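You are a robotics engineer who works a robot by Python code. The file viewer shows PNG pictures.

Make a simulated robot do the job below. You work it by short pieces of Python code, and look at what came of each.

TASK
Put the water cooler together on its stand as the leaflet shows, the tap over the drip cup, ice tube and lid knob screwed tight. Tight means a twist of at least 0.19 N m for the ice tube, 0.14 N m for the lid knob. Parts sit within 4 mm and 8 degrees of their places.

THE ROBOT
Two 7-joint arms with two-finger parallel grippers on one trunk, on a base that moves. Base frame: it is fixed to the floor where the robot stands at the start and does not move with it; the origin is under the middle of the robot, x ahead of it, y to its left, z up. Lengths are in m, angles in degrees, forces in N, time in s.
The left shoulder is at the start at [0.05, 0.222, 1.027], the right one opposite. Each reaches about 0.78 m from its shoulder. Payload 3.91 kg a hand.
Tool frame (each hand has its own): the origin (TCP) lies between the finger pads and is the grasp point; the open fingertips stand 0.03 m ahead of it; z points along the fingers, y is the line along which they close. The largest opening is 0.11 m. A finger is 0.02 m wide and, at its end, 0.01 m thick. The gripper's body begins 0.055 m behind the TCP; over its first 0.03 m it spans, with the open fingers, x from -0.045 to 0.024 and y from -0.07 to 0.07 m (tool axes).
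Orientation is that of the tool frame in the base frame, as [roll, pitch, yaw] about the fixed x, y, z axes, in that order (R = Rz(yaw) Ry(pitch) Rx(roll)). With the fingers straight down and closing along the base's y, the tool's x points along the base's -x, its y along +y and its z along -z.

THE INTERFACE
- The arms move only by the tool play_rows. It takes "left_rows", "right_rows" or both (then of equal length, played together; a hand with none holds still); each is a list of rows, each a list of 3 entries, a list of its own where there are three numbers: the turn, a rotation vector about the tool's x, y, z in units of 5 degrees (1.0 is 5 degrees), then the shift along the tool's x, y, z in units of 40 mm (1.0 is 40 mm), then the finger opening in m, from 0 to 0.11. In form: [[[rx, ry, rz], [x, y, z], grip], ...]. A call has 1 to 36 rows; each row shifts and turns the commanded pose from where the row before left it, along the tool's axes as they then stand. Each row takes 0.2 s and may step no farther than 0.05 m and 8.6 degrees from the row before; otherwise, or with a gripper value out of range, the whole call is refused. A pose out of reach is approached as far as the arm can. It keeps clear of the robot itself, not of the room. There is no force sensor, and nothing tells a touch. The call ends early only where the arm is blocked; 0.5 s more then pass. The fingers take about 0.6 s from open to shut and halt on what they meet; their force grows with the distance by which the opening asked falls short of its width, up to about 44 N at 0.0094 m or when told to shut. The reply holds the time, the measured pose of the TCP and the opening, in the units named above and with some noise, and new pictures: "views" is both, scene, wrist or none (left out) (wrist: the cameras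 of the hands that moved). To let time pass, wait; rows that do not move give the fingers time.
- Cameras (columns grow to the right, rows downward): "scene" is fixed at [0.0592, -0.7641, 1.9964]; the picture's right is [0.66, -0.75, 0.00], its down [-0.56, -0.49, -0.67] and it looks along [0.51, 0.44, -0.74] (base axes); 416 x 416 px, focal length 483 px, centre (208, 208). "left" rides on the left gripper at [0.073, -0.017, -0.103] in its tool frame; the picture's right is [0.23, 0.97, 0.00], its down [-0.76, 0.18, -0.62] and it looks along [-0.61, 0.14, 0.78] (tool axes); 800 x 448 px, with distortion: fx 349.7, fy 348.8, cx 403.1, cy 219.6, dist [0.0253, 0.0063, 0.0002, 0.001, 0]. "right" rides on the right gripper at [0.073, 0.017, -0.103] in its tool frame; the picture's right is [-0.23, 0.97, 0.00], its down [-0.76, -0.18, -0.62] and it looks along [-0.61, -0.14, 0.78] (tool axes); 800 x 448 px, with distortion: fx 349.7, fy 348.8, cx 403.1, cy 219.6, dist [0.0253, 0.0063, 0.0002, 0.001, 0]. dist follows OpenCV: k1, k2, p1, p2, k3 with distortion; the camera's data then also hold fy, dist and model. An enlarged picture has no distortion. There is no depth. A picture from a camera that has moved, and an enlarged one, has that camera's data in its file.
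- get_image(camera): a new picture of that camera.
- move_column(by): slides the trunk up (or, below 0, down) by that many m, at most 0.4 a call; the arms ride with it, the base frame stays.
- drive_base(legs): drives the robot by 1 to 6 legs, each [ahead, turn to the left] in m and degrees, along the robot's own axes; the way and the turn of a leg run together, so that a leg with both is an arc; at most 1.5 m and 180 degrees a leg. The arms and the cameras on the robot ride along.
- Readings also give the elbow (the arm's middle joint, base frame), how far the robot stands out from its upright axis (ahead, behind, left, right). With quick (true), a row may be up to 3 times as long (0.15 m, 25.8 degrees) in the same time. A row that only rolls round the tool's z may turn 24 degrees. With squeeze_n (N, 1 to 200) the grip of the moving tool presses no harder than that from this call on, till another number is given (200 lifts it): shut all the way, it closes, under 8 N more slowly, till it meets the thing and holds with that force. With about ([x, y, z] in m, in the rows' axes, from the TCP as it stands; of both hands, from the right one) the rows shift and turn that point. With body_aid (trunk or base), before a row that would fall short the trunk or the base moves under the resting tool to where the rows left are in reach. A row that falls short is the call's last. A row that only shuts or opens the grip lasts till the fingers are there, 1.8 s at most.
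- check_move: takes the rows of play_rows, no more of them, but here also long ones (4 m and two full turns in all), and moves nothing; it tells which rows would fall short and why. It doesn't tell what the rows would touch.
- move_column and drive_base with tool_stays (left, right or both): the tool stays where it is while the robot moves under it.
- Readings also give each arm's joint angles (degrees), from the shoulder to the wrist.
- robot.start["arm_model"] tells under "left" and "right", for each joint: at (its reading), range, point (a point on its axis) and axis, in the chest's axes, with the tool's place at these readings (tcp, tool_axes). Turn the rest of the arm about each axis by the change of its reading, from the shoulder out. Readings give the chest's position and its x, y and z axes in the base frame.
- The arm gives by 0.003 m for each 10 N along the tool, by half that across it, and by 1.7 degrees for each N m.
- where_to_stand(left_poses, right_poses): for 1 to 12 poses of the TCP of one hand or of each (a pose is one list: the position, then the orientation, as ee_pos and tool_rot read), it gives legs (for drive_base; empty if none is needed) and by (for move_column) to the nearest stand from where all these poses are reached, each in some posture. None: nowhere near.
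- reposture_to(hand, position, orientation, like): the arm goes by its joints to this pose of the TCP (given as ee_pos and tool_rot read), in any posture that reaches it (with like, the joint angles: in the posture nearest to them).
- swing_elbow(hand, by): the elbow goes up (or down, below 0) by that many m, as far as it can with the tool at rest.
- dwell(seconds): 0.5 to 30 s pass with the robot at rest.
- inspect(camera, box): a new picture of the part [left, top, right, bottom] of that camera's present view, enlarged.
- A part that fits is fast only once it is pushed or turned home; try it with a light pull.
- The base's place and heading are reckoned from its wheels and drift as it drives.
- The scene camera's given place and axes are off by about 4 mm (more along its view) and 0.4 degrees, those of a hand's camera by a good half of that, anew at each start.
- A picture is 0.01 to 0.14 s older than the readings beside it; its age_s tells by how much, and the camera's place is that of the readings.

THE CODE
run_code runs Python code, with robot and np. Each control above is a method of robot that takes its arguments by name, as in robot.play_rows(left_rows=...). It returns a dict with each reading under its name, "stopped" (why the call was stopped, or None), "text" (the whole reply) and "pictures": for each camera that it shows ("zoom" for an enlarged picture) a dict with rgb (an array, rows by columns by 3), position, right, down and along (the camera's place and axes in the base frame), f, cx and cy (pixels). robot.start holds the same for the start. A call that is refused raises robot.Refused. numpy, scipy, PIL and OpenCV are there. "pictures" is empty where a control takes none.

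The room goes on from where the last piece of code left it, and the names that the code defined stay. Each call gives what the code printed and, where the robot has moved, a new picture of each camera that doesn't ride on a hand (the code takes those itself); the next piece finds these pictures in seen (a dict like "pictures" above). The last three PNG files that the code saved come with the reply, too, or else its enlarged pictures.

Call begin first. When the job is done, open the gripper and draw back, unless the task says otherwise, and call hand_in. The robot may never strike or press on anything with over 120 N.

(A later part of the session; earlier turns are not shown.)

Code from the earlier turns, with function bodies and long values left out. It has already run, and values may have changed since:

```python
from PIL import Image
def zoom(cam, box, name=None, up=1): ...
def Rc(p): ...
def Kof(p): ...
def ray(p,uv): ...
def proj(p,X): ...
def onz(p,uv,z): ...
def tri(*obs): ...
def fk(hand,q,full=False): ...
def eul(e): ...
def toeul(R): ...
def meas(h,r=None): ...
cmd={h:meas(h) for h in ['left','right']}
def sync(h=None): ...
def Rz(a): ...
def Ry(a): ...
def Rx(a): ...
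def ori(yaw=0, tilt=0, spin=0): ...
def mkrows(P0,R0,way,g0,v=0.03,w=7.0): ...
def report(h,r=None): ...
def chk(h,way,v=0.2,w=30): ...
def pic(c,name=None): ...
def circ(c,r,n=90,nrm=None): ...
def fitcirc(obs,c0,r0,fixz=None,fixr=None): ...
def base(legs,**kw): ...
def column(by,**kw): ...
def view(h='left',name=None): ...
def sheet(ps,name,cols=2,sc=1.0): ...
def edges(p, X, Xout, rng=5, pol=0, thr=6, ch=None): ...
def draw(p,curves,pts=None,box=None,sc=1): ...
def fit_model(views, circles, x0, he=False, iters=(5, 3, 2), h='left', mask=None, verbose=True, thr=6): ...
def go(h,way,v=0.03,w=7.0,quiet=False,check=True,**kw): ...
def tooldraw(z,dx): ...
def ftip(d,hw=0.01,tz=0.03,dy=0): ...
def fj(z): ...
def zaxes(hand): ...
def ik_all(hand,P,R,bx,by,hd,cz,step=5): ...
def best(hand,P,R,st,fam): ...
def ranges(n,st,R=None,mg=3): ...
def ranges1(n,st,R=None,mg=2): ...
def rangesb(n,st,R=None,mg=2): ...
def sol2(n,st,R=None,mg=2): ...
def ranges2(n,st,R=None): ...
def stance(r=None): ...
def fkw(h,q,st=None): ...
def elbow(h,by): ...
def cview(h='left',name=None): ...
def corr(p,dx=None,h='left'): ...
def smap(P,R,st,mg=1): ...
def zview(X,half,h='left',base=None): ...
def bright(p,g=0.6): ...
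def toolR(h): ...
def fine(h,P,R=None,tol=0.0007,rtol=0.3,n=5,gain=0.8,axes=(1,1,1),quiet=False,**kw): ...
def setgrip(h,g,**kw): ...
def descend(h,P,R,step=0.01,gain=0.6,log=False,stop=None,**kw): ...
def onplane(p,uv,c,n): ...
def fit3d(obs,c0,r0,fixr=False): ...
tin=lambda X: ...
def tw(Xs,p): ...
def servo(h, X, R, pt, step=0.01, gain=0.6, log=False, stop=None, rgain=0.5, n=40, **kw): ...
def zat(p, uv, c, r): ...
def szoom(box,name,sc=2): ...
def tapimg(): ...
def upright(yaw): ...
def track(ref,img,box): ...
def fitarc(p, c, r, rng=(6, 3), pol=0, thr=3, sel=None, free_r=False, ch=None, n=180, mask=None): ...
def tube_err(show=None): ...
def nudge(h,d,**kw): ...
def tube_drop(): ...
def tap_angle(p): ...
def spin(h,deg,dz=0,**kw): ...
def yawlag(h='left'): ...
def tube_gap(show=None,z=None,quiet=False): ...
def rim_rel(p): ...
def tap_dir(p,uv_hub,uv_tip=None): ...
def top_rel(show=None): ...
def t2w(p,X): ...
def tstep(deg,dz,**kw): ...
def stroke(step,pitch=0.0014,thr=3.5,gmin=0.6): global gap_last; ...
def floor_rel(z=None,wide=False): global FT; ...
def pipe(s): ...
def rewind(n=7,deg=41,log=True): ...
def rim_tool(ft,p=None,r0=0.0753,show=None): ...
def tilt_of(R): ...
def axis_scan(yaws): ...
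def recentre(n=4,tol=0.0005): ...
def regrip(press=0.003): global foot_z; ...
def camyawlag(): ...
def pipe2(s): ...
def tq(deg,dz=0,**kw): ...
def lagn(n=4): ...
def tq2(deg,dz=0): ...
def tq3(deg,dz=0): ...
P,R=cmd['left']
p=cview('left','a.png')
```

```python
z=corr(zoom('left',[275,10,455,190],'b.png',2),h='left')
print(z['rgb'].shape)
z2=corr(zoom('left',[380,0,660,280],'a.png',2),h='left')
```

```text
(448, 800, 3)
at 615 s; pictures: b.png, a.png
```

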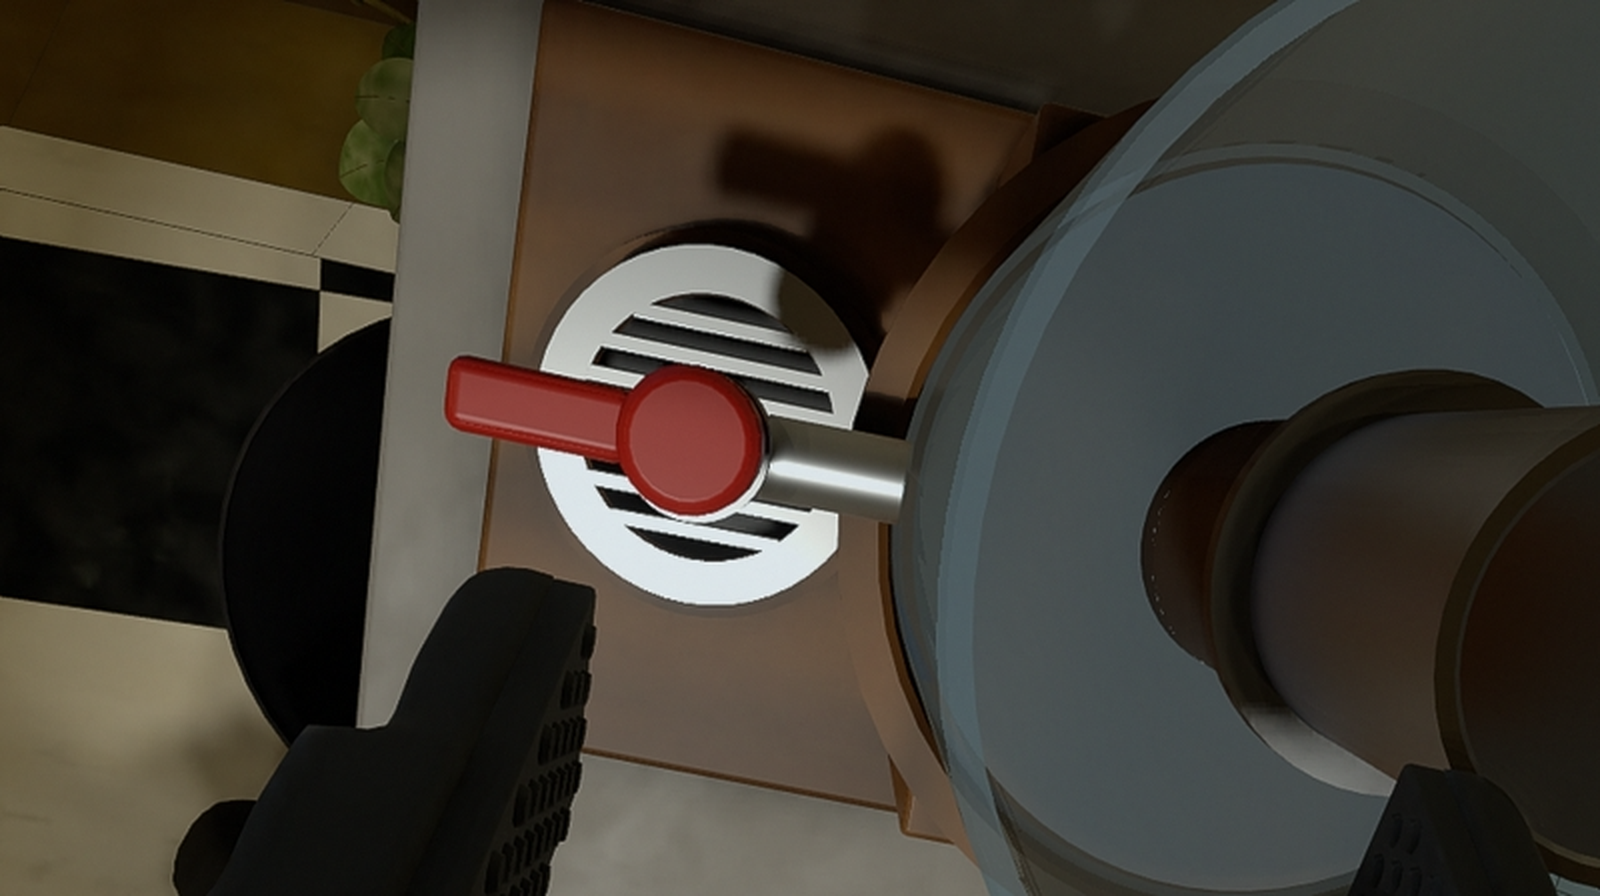

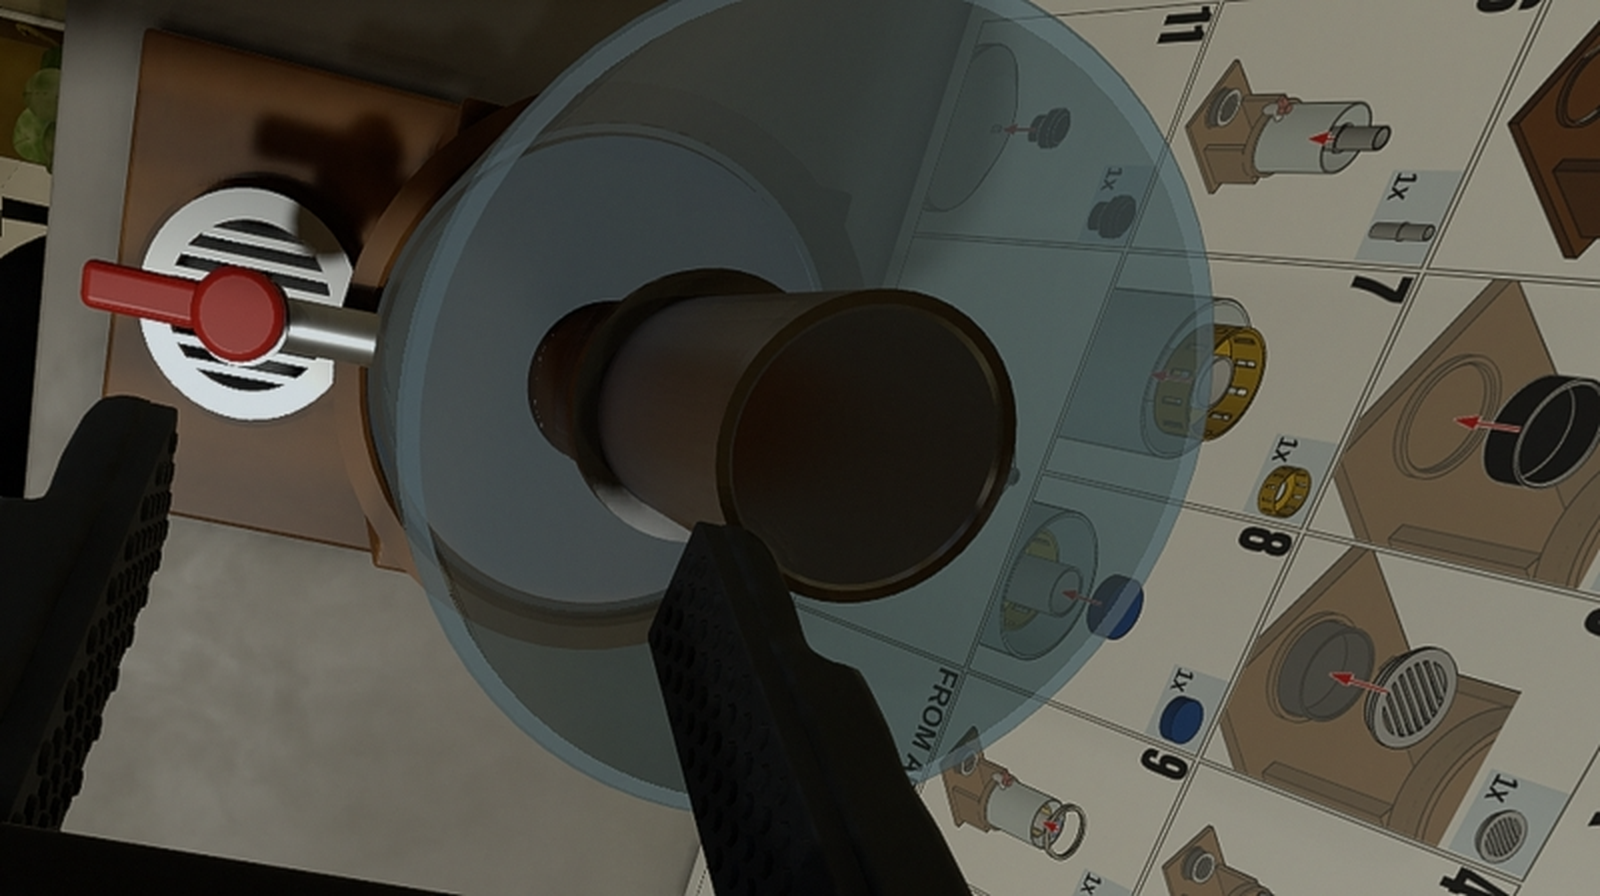

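```python
def ang(v): return np.degrees(np.arctan2(v[1],v[0]))%360
c,r,uv,e=fitarc(z2,[0.7565,0.1715,1.145],0.0753,(8,3),0,4); print('rim',c,r,e,len(uv))
ct,rt,uv2,e=fitarc(z2,[0.7565,0.1715,1.168],0.025,(8,3),0,3); print('tube top',ct,rt,e,len(uv2))
hub=onz(z,np.array([689,440])/2,1.0375); print('hub',hub,ang(hub-c),np.linalg.norm((hub-c)[:2]))
tip=onz(z,np.array([452,389])/2,1.0375); print('lever dir',ang(tip-hub))
g,_,uv3,e=fitarc(z,[0.637,0.169,0.889],0.0385,(12,4),0,8,free_r=True); print('grate',g,_,e,ang(g-c))
a1,a2=onz(z,np.array([[600,752],[895,809]])/2,0.862); print('stand side',ang(a1-a2))
a1,a2=onz(z,np.array([[560,1],[1035,113]])/2,0.862); print('stand side2',ang(a1-a2))
a1,a2=onz(z,np.array([[541,10],[479,565]])/2,0.862); print('stand front',ang(a1-a2))
a1,a2=onz(z,np.array([[616,333],[822,375]])/2,0.889); print('bar',ang(a1-a2))
Image.fromarray(draw(z2,[circ(c,0.0753),circ(ct,0.025),circ(g,_)])).save('a.png')
```

```text
rim [0.7561 0.1714 1.145 ] 0.0753 0.24217300111381568 105
tube top [0.7557 0.1722 1.168 ] 0.025 0.1619991419082173 162
hub [0.643  0.1686 1.0375] 181.43065861962822 0.1131617960836387
lever dir 180.8578990229436
grate [0.6353 0.169  0.889 ] 0.041649210008598114 0.04405590250246977 181.11327412582526
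stand side 180.5903049381263
stand side2 181.48544082628618
stand front 90.9069766727003
bar 181.85173498918115
at 615 s; pictures: a.png
```

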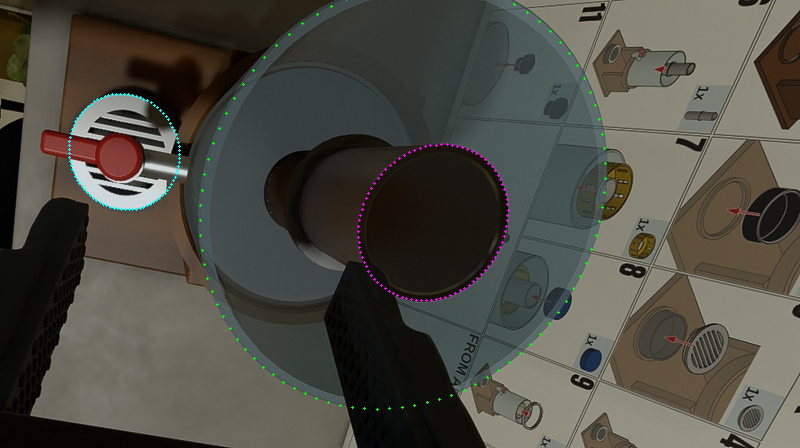

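```python
TK=np.array([0.756,0.1716])
def toolpt(p,uv,x=0.01):
    o=p['R'].T@(p['position']-p['P']); d=p['R'].T@np.atleast_2d(ray(p,np.array(uv,float))).T
    t=(x-o[0])/d[0]; return np.round((o[:,None]+d*t).T*1000,1)
zf=corr(zoom('left',[180,110,340,270],'b.png',2),h='left'); zf['P'],zf['R']=p['P'],p['R']
```

```text
at 615 s; pictures: b.png
```

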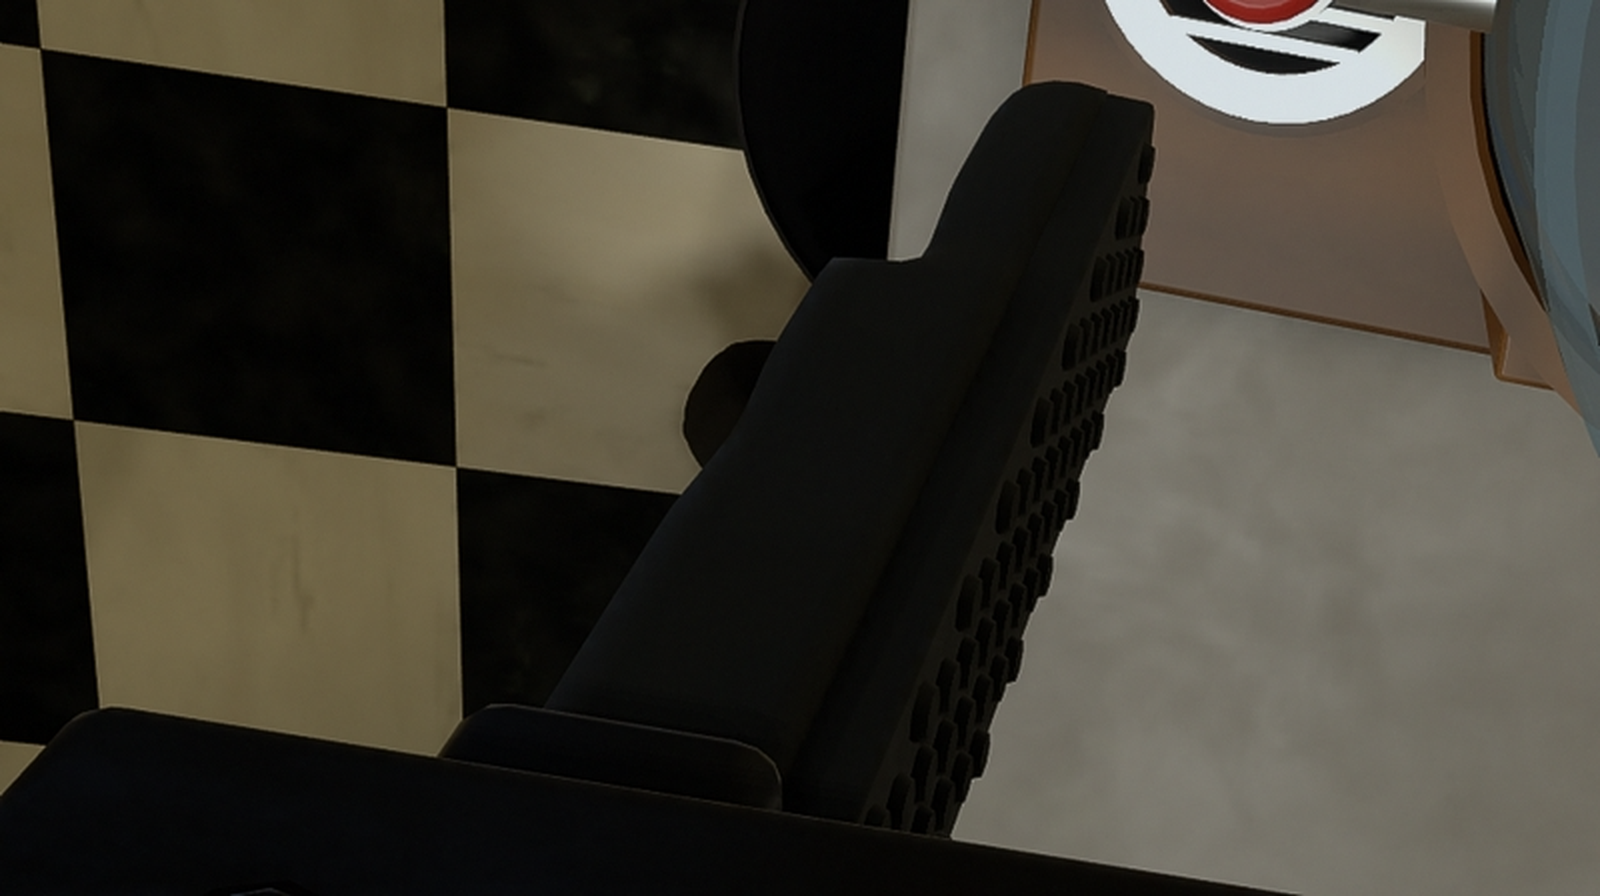

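```python
print(toolpt(zf,np.array([[1150,103],[1030,85],[985,130],[925,257],[833,259],[770,360],[700,470],[548,705],[855,820],[490,705],[440,757],[780,790]])/2))
st=stance(); print(st)
for hd,cz in [(-50,1.05),(-55,1.05),(-55,1.12),(-60,1.12),(-60,1.2)]:
    for yaw in (90,135,180,225,270):
        print(hd,cz,yaw,smap(np.array([0.895,-0.487,0.895]),ori(yaw),(st[0],st[1],hd,cz)))
```

```text
[[ 10.  -36.2  30.7]
 [ 10.  -44.4  29.5]
 [ 10.  -45.6  21.6]
 [ 10.  -45.    4. ]
 [ 10.  -49.8   1.8]
 [ 10.  -49.7  -9.6]
 [ 10.  -49.8 -20.3]
 [ 10.  -49.9 -38.2]
 [ 10.  -35.9 -42. ]
 [ 10.  -52.1 -38.8]
 [ 10.  -52.6 -42.2]
 [ 10.  -39.3 -41. ]]
(0.3331, -0.3903, np.float64(-21.999303206401564), 1.2339)
-50 1.05 90 ...............|...0235530.....
-50 1.05 135 ...............|...0235530.....
-50 1.05 180 ...............|...0235530.....
-50 1.05 225 ...............|...0235530.....
-50 1.05 270 ...............|...0235530.....
-55 1.05 90 ...............|...1245775.....
-55 1.05 135 ...............|...1245775.....
-55 1.05 180 ...............|...1245775.....
-55 1.05 225 ...............|...1245775.....
-55 1.05 270 ...............|...1245775.....
-55 1.12 90 ...............|..1245652...421
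-55 1.12 135 ...............|..1245652...421
-55 1.12 180 ...............|..1245652...421
-55 1.12 225 ...............|..1245652...421
-55 1.12 270 ...............|..1245652...421
-60 1.12 90 ...............|..13467996.6421
-60 1.12 135 ...............|..13467996.6421
-60 1.12 180 ...............|..13467996.6421
-60 1.12 225 ...............|..13467996.6421
-60 1.12 270 ...............|..13467996.6421
-60 1.2 90 ...............|.1345543..97643
-60 1.2 135 ...............|.1345543..97643
-60 1.2 180 ...............|.1345543..97643
-60 1.2 225 ...............|.1345543..97643
-60 1.2 270 ...............|.1345543..97643
at 615 s; pictures: none, as the robot has not moved
```

```python
go('left',[([0.70,0.10,1.235],ori(250,0,0)),([0.77,-0.03,1.21],ori(235)),([0.79,-0.07,1.11],ori(235))],v=0.03,w=6)
r=base([[0,-36]])
r=column(-0.11)
report('left'); p=cview('left','a.png')
```

```text
left pos [ 0.793  -0.068   1.1074] rot [-179.9, -0.1, 55.4] dP(mm) [ 3.   2.  -2.6] dR [0.14 0.03 0.4 ] w 0.0673 q [30.4, 108.6, -30.5, 111.4, -74.7, 85.5, 88.5] elb [0.547, 0.0722, 1.317] chest [0.333, -0.3903, 1.2333] t 618.0
None [0.3311, -0.3904, -56.2] [0.3332, -0.3902, 1.2333] 620.1 [0.368, 0.293, 0.572, 0.558]
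None [0.3333, -0.3918, 1.1243] [-0.366, 0.117] 622.0
left pos [ 0.8944 -0.385   0.9983] rot [-179.9, 0.0, 21.0] dP(mm) [0. 0. 0.] dR [0. 0. 0.] w 0.0673 q [30.4, 108.8, -30.5, 111.5, -74.6, 85.5, 88.5] elb [0.7657, -0.1281, 1.2052] chest [0.3333, -0.3918, 1.1243] t 622.0
at 622 s; pictures: scene, a.png
```

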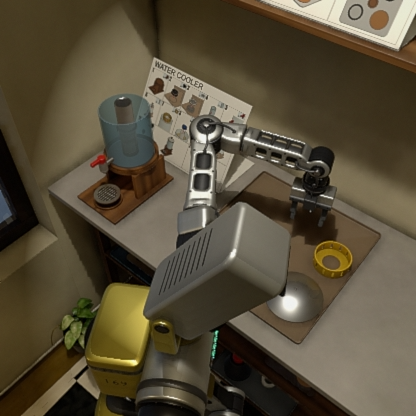

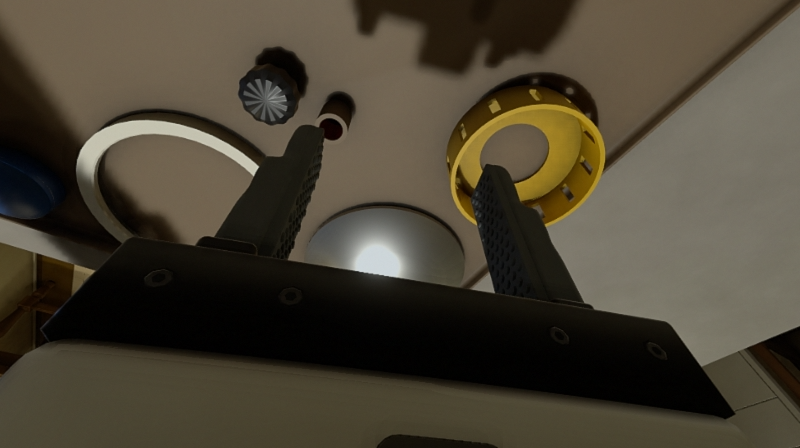

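```python
BK=np.array([0.895,-0.487,0.888])
go('left',[([0.895,-0.487,0.96],ori(200))],v=0.03)
setgrip('left',0.1)
za=zview(BK-[0,0,0.012],0.068); Image.fromarray(za['rgb']).resize((1600,896),Image.LANCZOS).save('a.png')
go('left',[([0.895,-0.487,0.96],ori(110))],v=0.03,w=8)
zb=zview(BK-[0,0,0.012],0.068); Image.fromarray(zb['rgb']).resize((1600,896),Image.LANCZOS).save('b.png')
```

```text
left pos [ 0.8928 -0.4882  0.9611] rot [-179.7, 0.1, 20.0] dP(mm) [-2.2 -1.2  1.1] dR [ 0.25  0.2  -0.  ] w 0.0673 q [42.6, 71.5, -27.6, 103.8, -99.7, 109.2, 99.4] elb [0.825, -0.2243, 1.0596] chest [0.3321, -0.392, 1.1262] t 623.7
grip 0.0994 [0.8928, -0.4882, 0.9612] [-179.8, 0.1, 20.0]
left pos [ 0.894  -0.4886  0.9608] rot [180.0, 0.0, -70.3] dP(mm) [-1.  -1.6  0.8] dR [ 0.  -0.  -0.3] w 0.0994 q [45.6, 73.8, -32.9, 103.9, -97.9, 105.9, 9.1] elb [0.8259, -0.218, 1.0732] chest [0.3319, -0.3917, 1.127] t 627.8
at 628 s; pictures: scene, a.png, b.png
```

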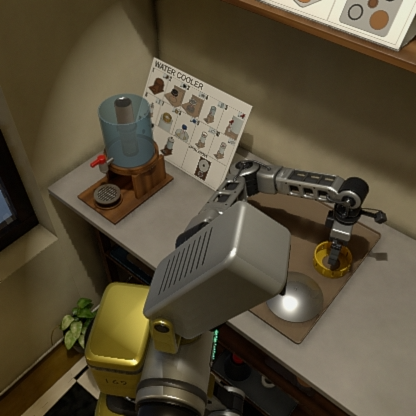

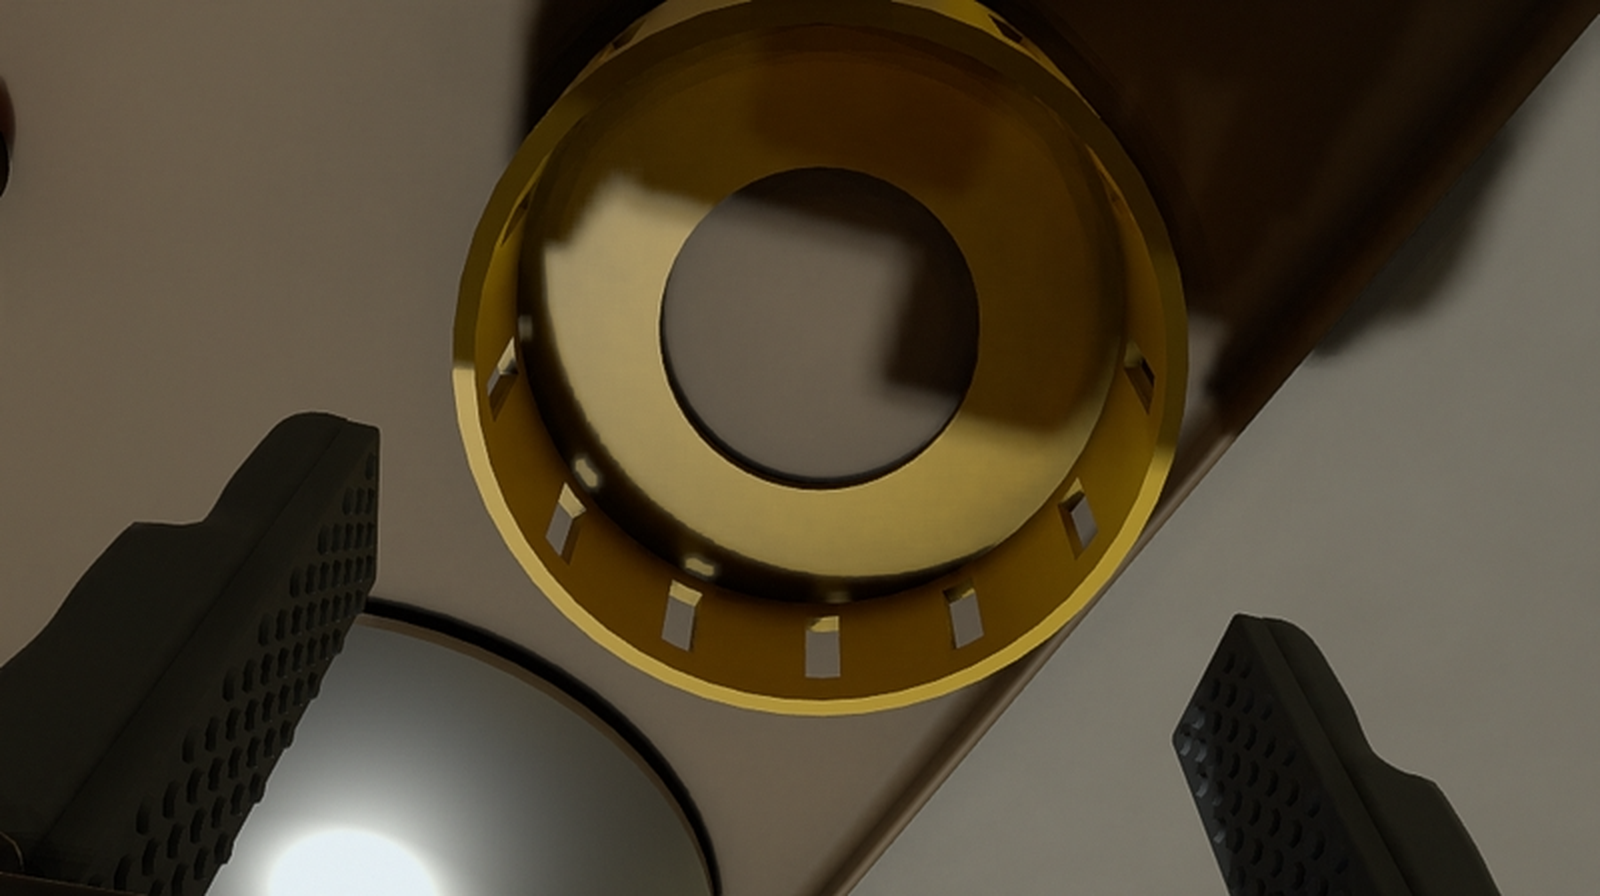

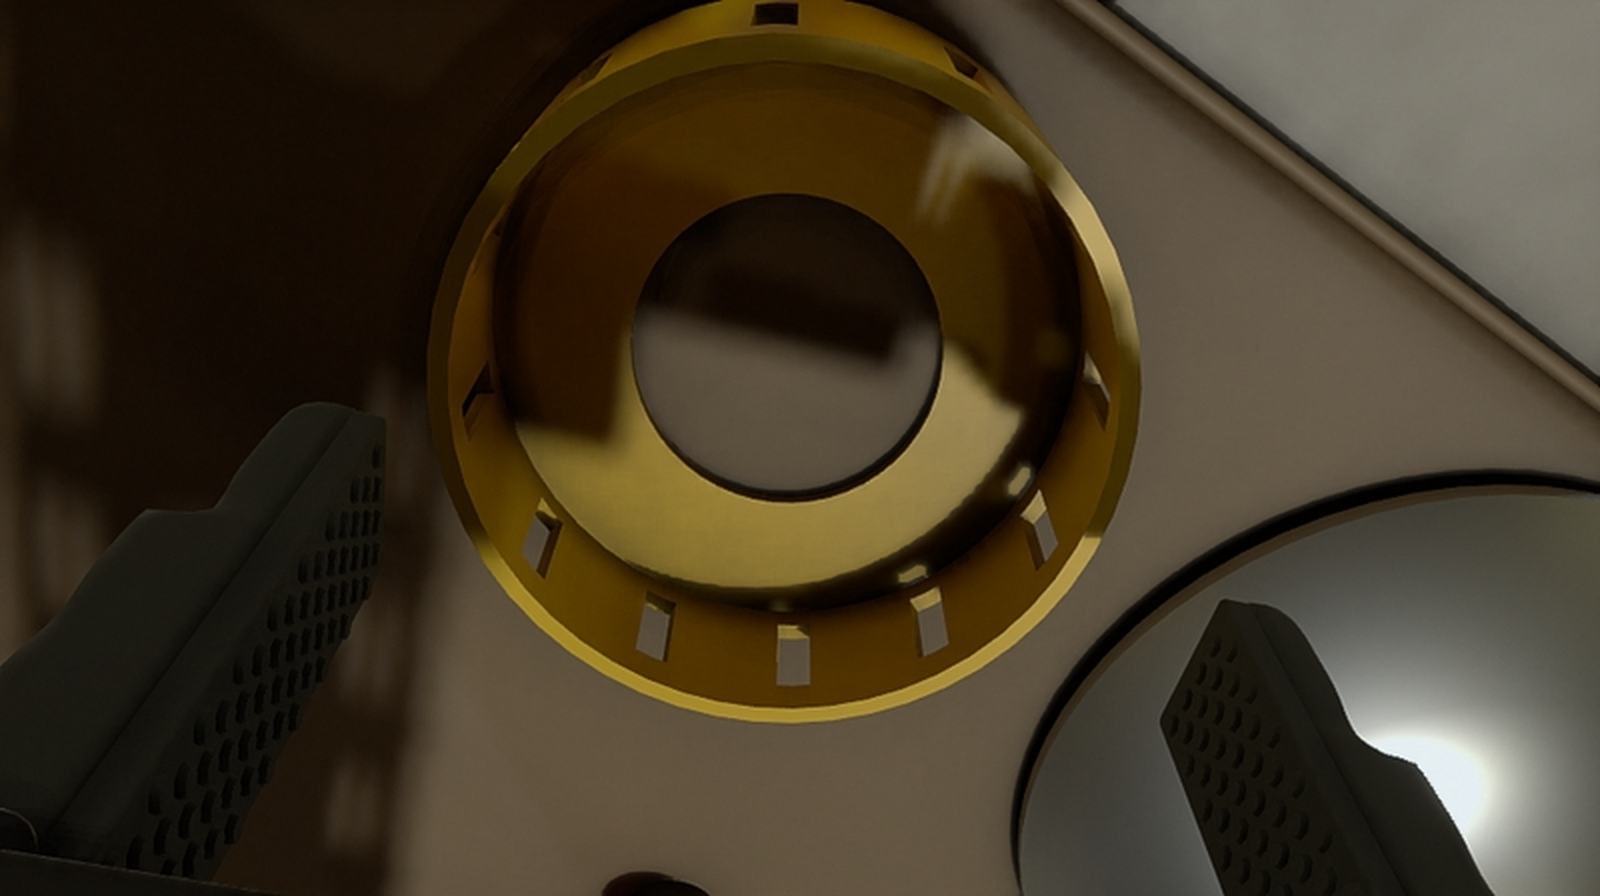

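```python
A=lambda l:np.array(l,float)/2
ro=fitcirc([(za,A([[453,365],[1187,340],[820,716],[600,641],[1040,648],[500,528],[1150,507]])),(zb,A([[428,370],[1140,380],[790,723],[565,642],[1010,650],[780,32],[480,555],[1100,536]]))],[0.895,-0.487,0.888],0.053); print('rim out',ro)
ho=fitcirc([(za,A([[660,328],[980,328],[820,167],[820,490]])),(zb,A([[632,345],[943,345],[787,193],[787,502]]))],[0.895,-0.487,0.857],0.027); print('hole',ho)
ri=fitcirc([(za,A([[475,365],[1164,340],[820,701],[820,25]])),(zb,A([[448,370],[1117,380],[790,708],[780,60]]))],[0.895,-0.487,0.888],0.05); print('rim in',ri)
fl=fitcirc([(za,A([[516,330],[1126,330],[820,604]])),(zb,A([[493,340],[1084,340],[790,612]]))],[0.895,-0.487,0.857],0.05,fixz=ho[0][2]); print('floor',fl)
```

```text
rim out (array([ 0.8986, -0.4877,  0.8884,  0.0518]), np.float64(0.0005574745701209537))
hole (array([ 0.8987, -0.4874,  0.8553,  0.0262]), np.float64(0.00047762943213995005))
rim in (array([ 0.8988, -0.4873,  0.888 ,  0.049 ]), np.float64(0.00031876532390086093))
floor (array([ 0.8986, -0.4878,  0.8553,  0.0496]), np.float64(0.000586795022032168))
at 628 s; pictures: none, as the robot has not moved
```

```python
BK=np.array([0.8987,-0.4875,0.888])
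setgrip('left',0.058)
R=ori(155)
go('left',[([BK[0],BK[1],0.935],R)],v=0.02,w=8)
fine('left',[BK[0],BK[1],0.935],R)
descend('left',[BK[0],BK[1],0.898],R,step=0.012,stop=0.005)
report('left')
p=cview('left','a.png')
for g in (0.066,0.072,0.076,0.0795):
    setgrip('left',g)
p=cview('left','b.png'); report('left')
```

```text
grip 0.0581 [0.8941, -0.4885, 0.9608] [179.9, -0.2, -70.1]
left pos [ 0.8977 -0.4881  0.9337] rot [179.9, 0.1, -24.7] dP(mm) [-1.  -0.6 -1.3] dR [-0.05  0.13  0.3 ] w 0.0581 q [41.1, 73.8, -32.5, 103.3, -99.7, 102.0, 53.6] elb [0.821, -0.2135, 1.0672] chest [0.3319, -0.3916, 1.127] t 630.4
fine [ 0.8987 -0.4875  0.9355] err [0.  0.  0.5] rot err [ 0.  -0.  -0.2] aim-meas [0.6 0.5 0.1] w 0.0581
left pos [ 0.8986 -0.4881  0.8985] rot [179.8, 0.1, -25.2] dP(mm) [-0.6 -1.   1.3] dR [-0.08  0.1  -0.16] w 0.0581 q [36.8, 73.6, -34.3, 102.6, -101.9, 96.3, 52.6] elb [0.8187, -0.2151, 1.0615] chest [0.3319, -0.3916, 1.127] t 633.8
grip 0.0659 [0.8987, -0.4882, 0.8985] [179.8, 0.1, -25.2]
grip 0.072 [0.8987, -0.4882, 0.8985] [179.8, 0.1, -25.2]
grip 0.0758 [0.8987, -0.4882, 0.8985] [179.8, 0.1, -25.2]
grip 0.0776 [0.8987, -0.4881, 0.8985] [179.9, 0.1, -25.2]
left pos [ 0.8987 -0.4881  0.8985] rot [179.9, 0.1, -25.2] dP(mm) [-0.5 -1.   1.3] dR [ 0.01  0.06 -0.16] w 0.0776 q [36.8, 73.6, -34.3, 102.6, -101.9, 96.3, 52.6] elb [0.8187, -0.2151, 1.0615] chest [0.3319, -0.3916, 1.127] t 637.2
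at 637 s; pictures: scene, a.png, b.png
```

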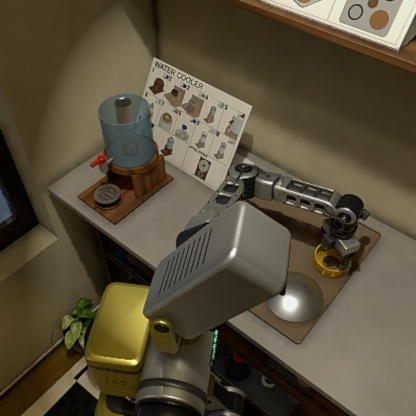

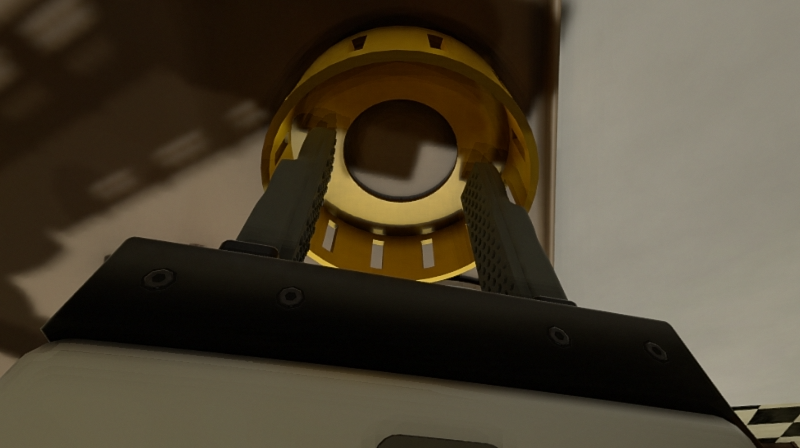

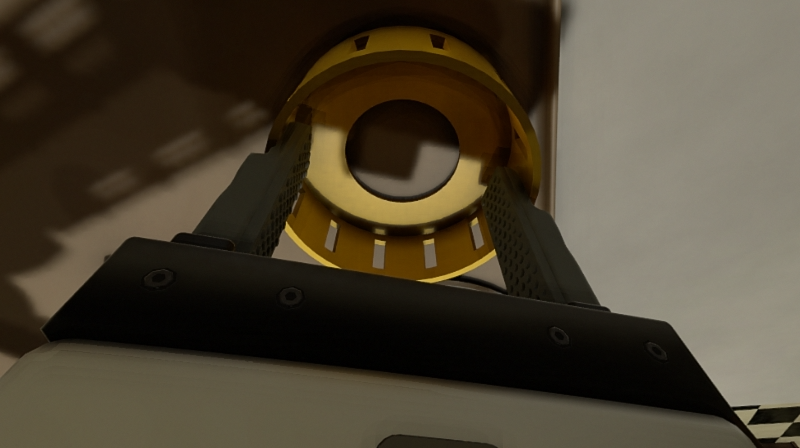

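```python
setgrip('left',0.083)
p0=cview('left')
P,R=cmd['left']
go('left',[(P+[0,0,0.015],R)],v=0.005)
p1=cview('left','a.png')
print(track(p0['rgb'],p1['rgb'],[340,25,460,75]))
```

```text
grip 0.0787 [0.8987, -0.4882, 0.8985] [179.9, 0.1, -25.2]
left pos [ 0.8995 -0.487   0.9129] rot [179.9, 0.1, -25.2] dP(mm) [0.3 0.1 0.7] dR [ 0.01  0.06 -0.16] w 0.0787 q [38.5, 73.9, -33.6, 102.8, -100.9, 98.5, 52.6] elb [0.8214, -0.2138, 1.0649] chest [0.3319, -0.3916, 1.127] t 643.9
(array([ 0.043, -0.749]), np.float32(0.92448944))
at 644 s; pictures: scene, a.png
```

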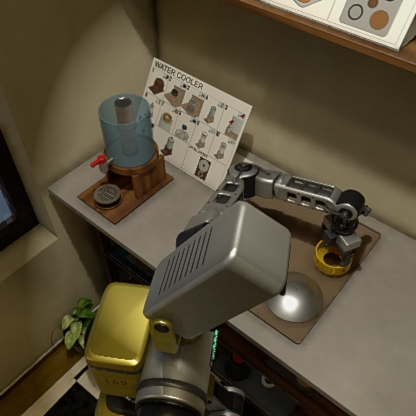

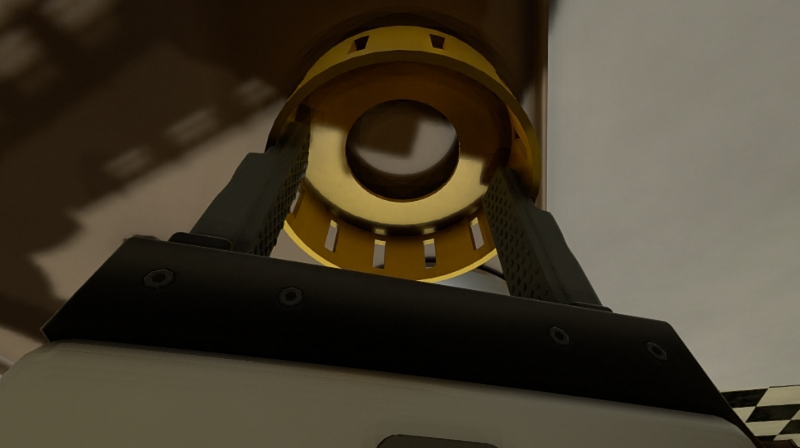

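```python
go('left',[([0.885,-0.46,1.0],ori(170))],v=0.02,w=5)
p2=cview('left'); print(track(p1['rgb'],p2['rgb'],[340,25,460,75]))
r=column(0.11)
r=base([[0,35]])
report('left')
p2=cview('left','a.png'); print(track(p1['rgb'],p2['rgb'],[340,25,460,75]))
st=stance(); print(st)
for z_ in (1.24,1.13): print(smap(np.array([0.756,0.1716,z_]),ori(200),st))
```

```text
left pos [ 0.883  -0.4585  1.0012] rot [-179.8, 0.1, -9.9] dP(mm) [-2.   1.5  1.2] dR [0.21 0.06 0.1 ] w 0.0787 q [45.2, 79.8, -27.3, 108.2, -91.3, 109.7, 70.4] elb [0.8174, -0.1959, 1.0945] chest [0.3319, -0.3917, 1.127] t 645.9
(array([ 0.3258, -0.2456]), np.float32(0.77720356))
None [0.3327, -0.3919, 1.2333] [-0.476, 0.007] 648.3
None [0.3362, -0.3934, -21.8] [0.3326, -0.3918, 1.2333] 650.6 [0.422, 0.293, 0.577, 0.558]
left pos [ 0.8248 -0.1335  1.1115] rot [-179.9, 0.0, 24.4] dP(mm) [0. 0. 0.] dR [0. 0. 0.] w 0.0787 q [47.6, 80.2, -29.6, 108.1, -90.6, 109.6, 70.4] elb [0.6201, 0.0482, 1.2025] chest [0.3326, -0.3918, 1.2333] t 650.6
(array([-193.0452,  217.6683]), np.float32(0.5242735))
(0.3325, -0.3918, np.float64(-21.647140124327482), 1.2333)
.....0.........|011223444320...
...........0011122344556654310.
at 651 s; pictures: scene, a.png
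```

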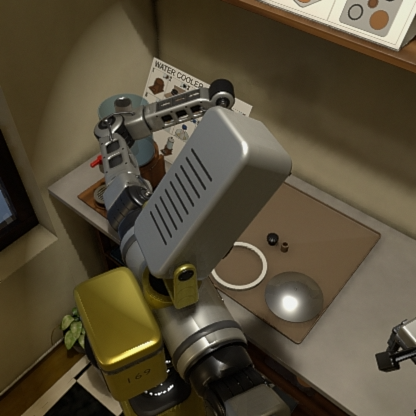

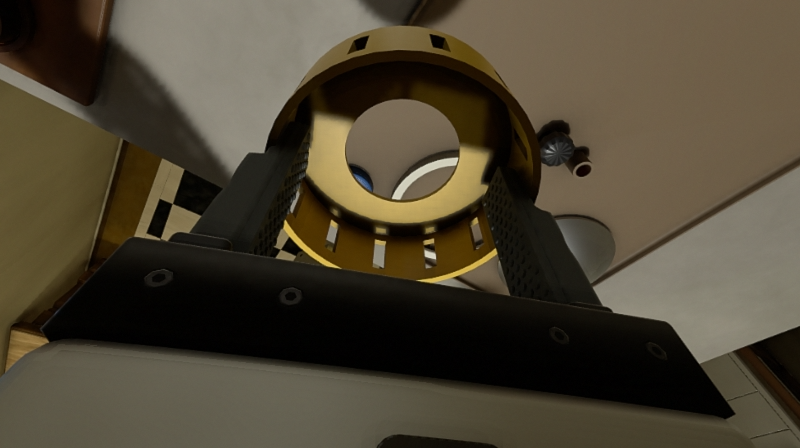

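```python
R=ori(200)
go('left',[([0.79,-0.05,1.2],R),([0.77,0.03,1.24],R),([0.756,0.1716,1.24],R)],v=0.025,w=5)
fine('left',[0.756,0.1716,1.235],R)
hw=meas('left')[0]-[0,0,0.042]
z=zview(hw,0.06); Image.fromarray(z['rgb']).resize((1600,896),Image.LANCZOS).save('a.png'); Image.fromarray(z['full']['rgb']).save('b.png')
```

```text
left pos [0.7556 0.1705 1.2365] rot [179.8, 0.0, 20.3] dP(mm) [-0.4 -1.1 -3.5] dR [-0.19 -0.07  0.3 ] w 0.0787 q [34.9, 120.6, -36.0, 65.6, -68.2, 102.4, 1.9] elb [0.4941, 0.0669, 1.3583] chest [0.3325, -0.3912, 1.2324] t 654.8
fine [0.7556 0.1717 1.2345] err [-0.4  0.1 -0.5] rot err [ 0.   0.  -0.2] aim-meas [0.8 0.3 3.6] w 0.0787
at 656 s; pictures: scene, a.png, b.png
```

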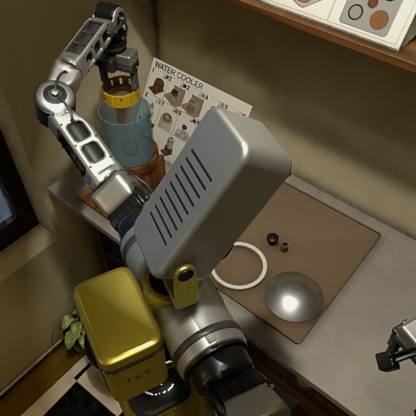

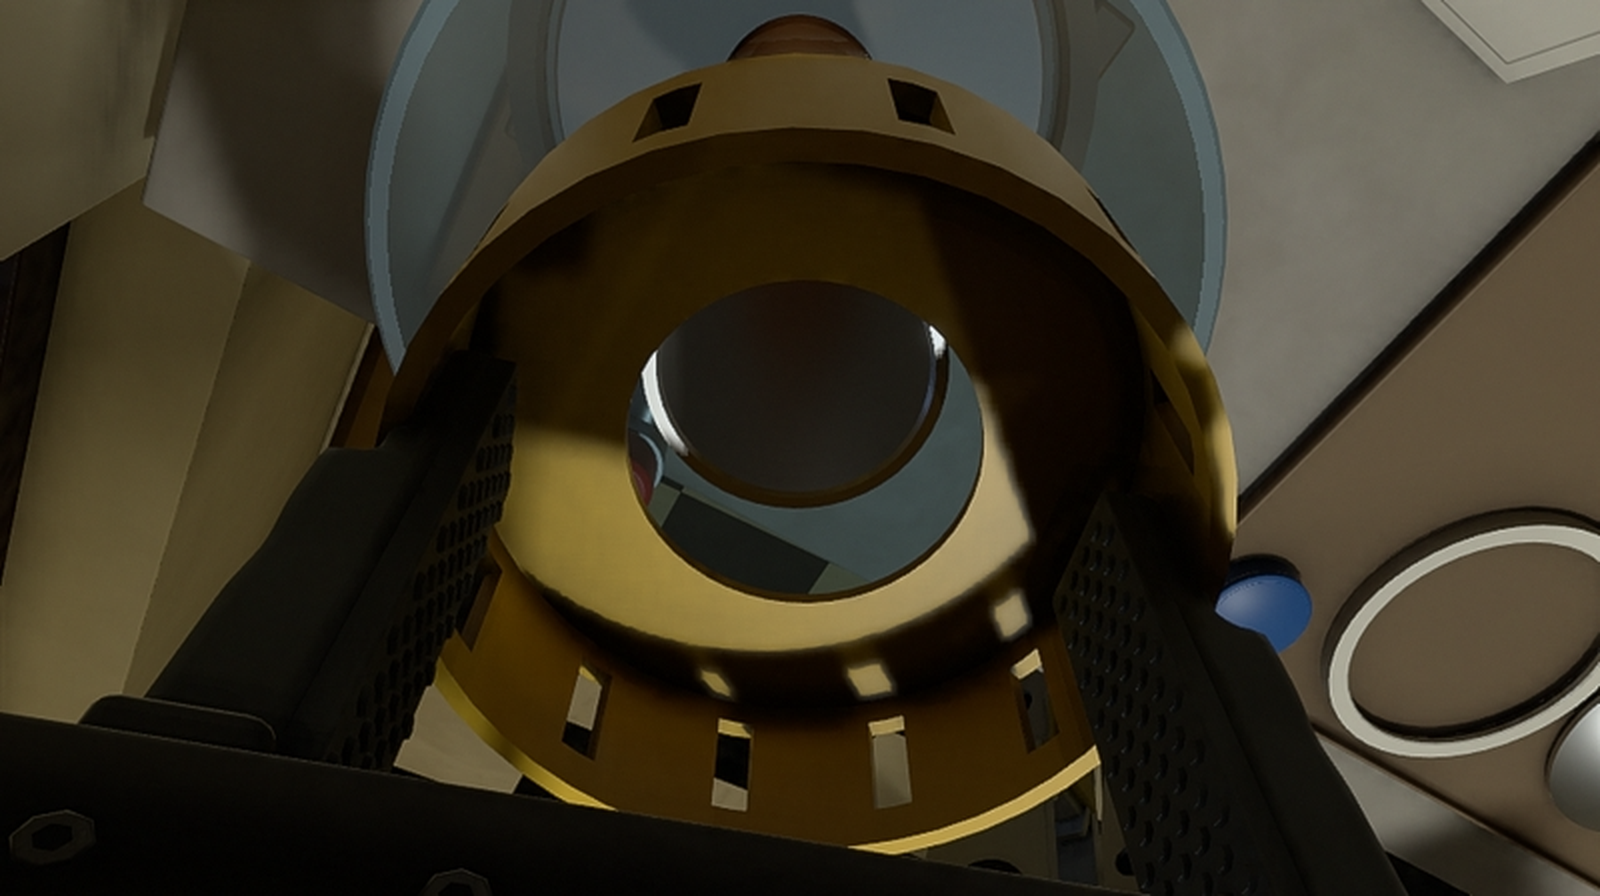

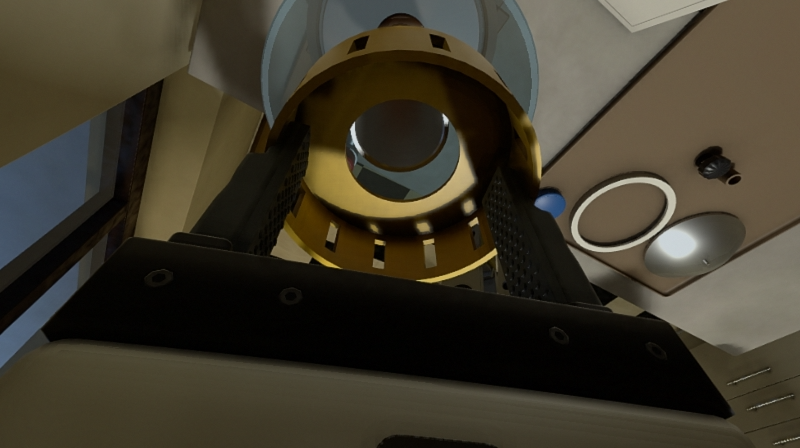

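```python
descend('left',[0.756,0.1716,1.218],R,step=0.01)
def bk_rel(name='a.png'):
    hw=meas('left')[0]-[0,0,0.0425]
    z=zview(hw,0.035)
    hw=z['P']-[0,0,0.0425]
    ch,rh,uv,e=fitarc(z,hw,0.0262,(14,5,2),0,4,free_r=True,ch=None)
    ct,rt,uv2,e2=fitarc(z,[0.756,0.1716,1.168],0.025,(10,4,2),0,3,sel=lambda d:d<0.0)
    print('TCP',z['P'],'hole',ch,'%.4f'%rh,round(e,2),'tube',ct,round(e2,2),'tube-hole mm',np.round((ct-ch)[:2]*1000,2))
    im=draw(z,[circ(ch,rh,60),circ(ct,0.025,60)],sc=2); Image.fromarray(im).save(name); return z,ch,ct
z,ch,ct=bk_rel()
```

```text
TCP [0.7571 0.17   1.2161] hole [0.7546 0.1698 1.1736] 0.0264 0.02 tube [0.7565 0.1722 1.168 ] 0.09 tube-hole mm [1.83 2.41]
at 658 s; pictures: scene, a.png
```

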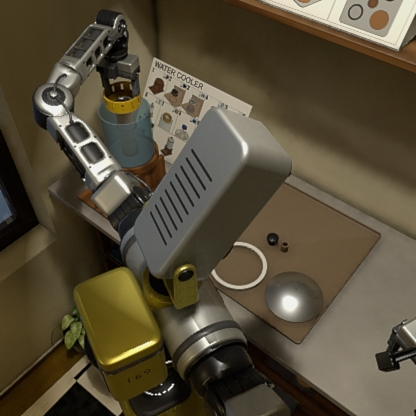

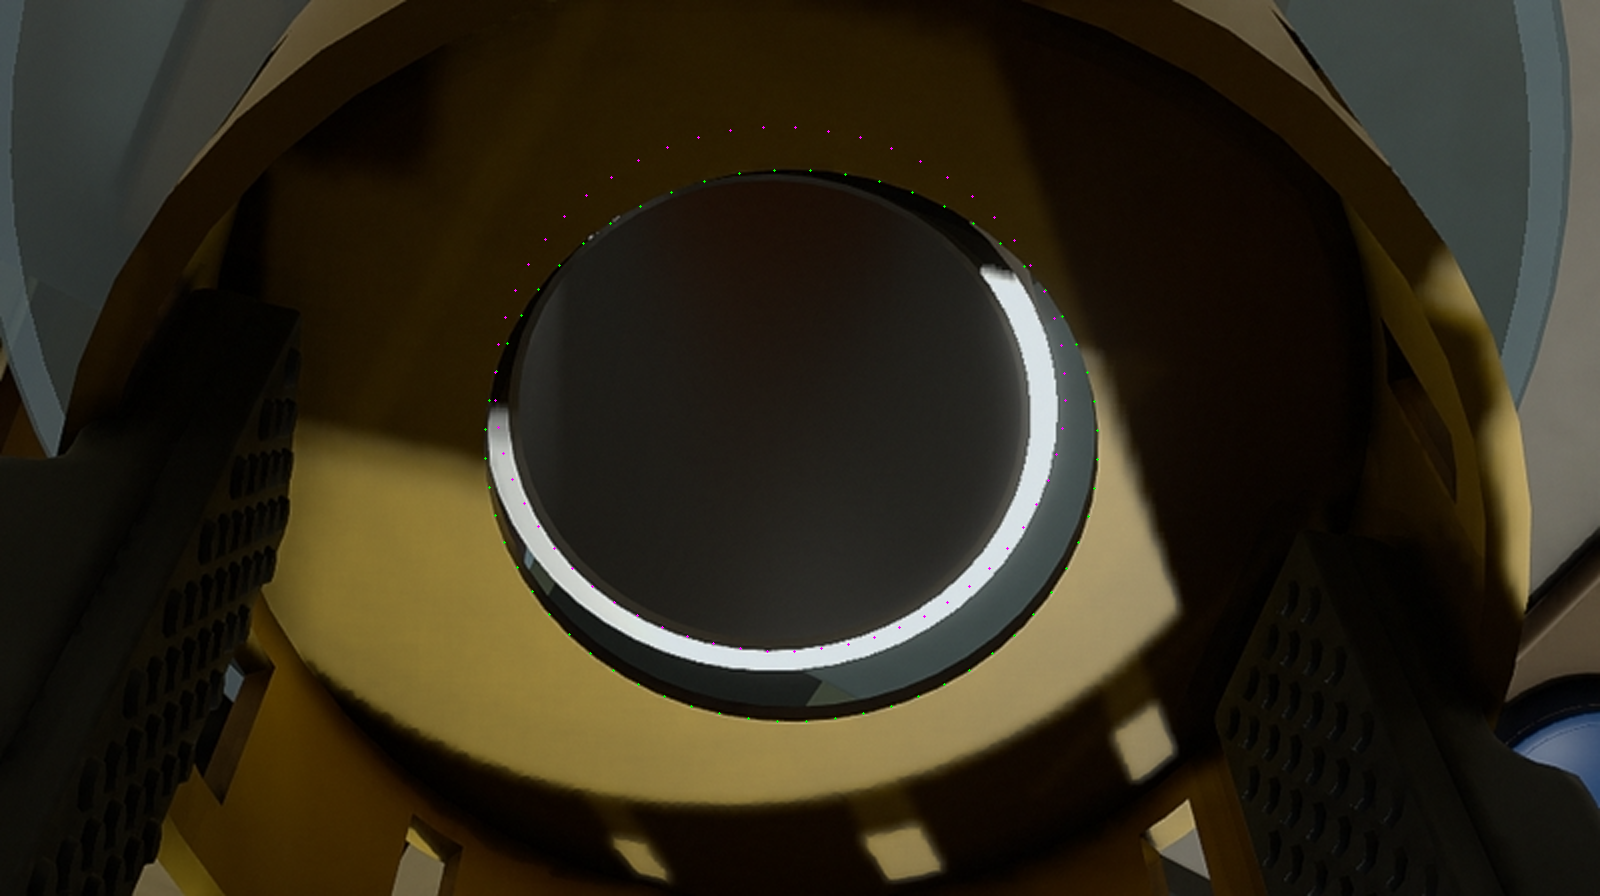

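```python
tp=A([[1057,410],[770,671],[960,608],[1040,505],[640,638],[530,553],[1036,290],[870,655]])
hp=A([[1098,440],[790,170],[790,721],[486,445],[1000,245],[570,635],[1015,635]])
for zz in (1.166,1.168,1.170): print('tube',fitcirc([(z,tp)],[0.756,0.1716,zz],0.025,fixz=zz))
for zz in (1.172,1.174,1.176): print('hole',fitcirc([(z,hp)],[0.756,0.1716,zz],0.026,fixz=zz))
print(z['position'],z['P'],cmd['left'][0])
```

```text
tube (array([0.7538, 0.1715, 1.166 , 0.026 ]), np.float64(0.00020511884562073162))
tube (array([0.7547, 0.172 , 1.168 , 0.0256]), np.float64(0.00020242906828259725))
tube (array([0.7556, 0.1725, 1.17  , 0.0253]), np.float64(0.0001997392924579336))
hole (array([0.7539, 0.1692, 1.172 , 0.0267]), np.float64(3.5857229238731925e-05))
hole (array([0.7548, 0.1698, 1.174 , 0.0263]), np.float64(3.536776897647817e-05))
hole (array([0.7557, 0.1704, 1.176 , 0.026 ]), np.float64(3.487830872566736e-05))
[0.82   0.2123 1.3185] [0.7571 0.17   1.2161] [0.7575 0.1733 1.2187]
at 658 s; pictures: none, as the robot has not moved
```

```python
nudge('left',[0.0001,0.0022,-0.001])
def bk_look(name='a.png'):
    hw=meas('left')[0]-[0,0,0.0425]
    z=zview(hw,0.035); Image.fromarray(z['rgb']).resize((1600,896),Image.LANCZOS).save(name); print(z['P'],cmd['left'][0]); return z
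z=bk_look()
```

```text
[0.7566 0.1735 1.2168] [0.7576 0.1755 1.2177]
at 659 s; pictures: scene, a.png
```

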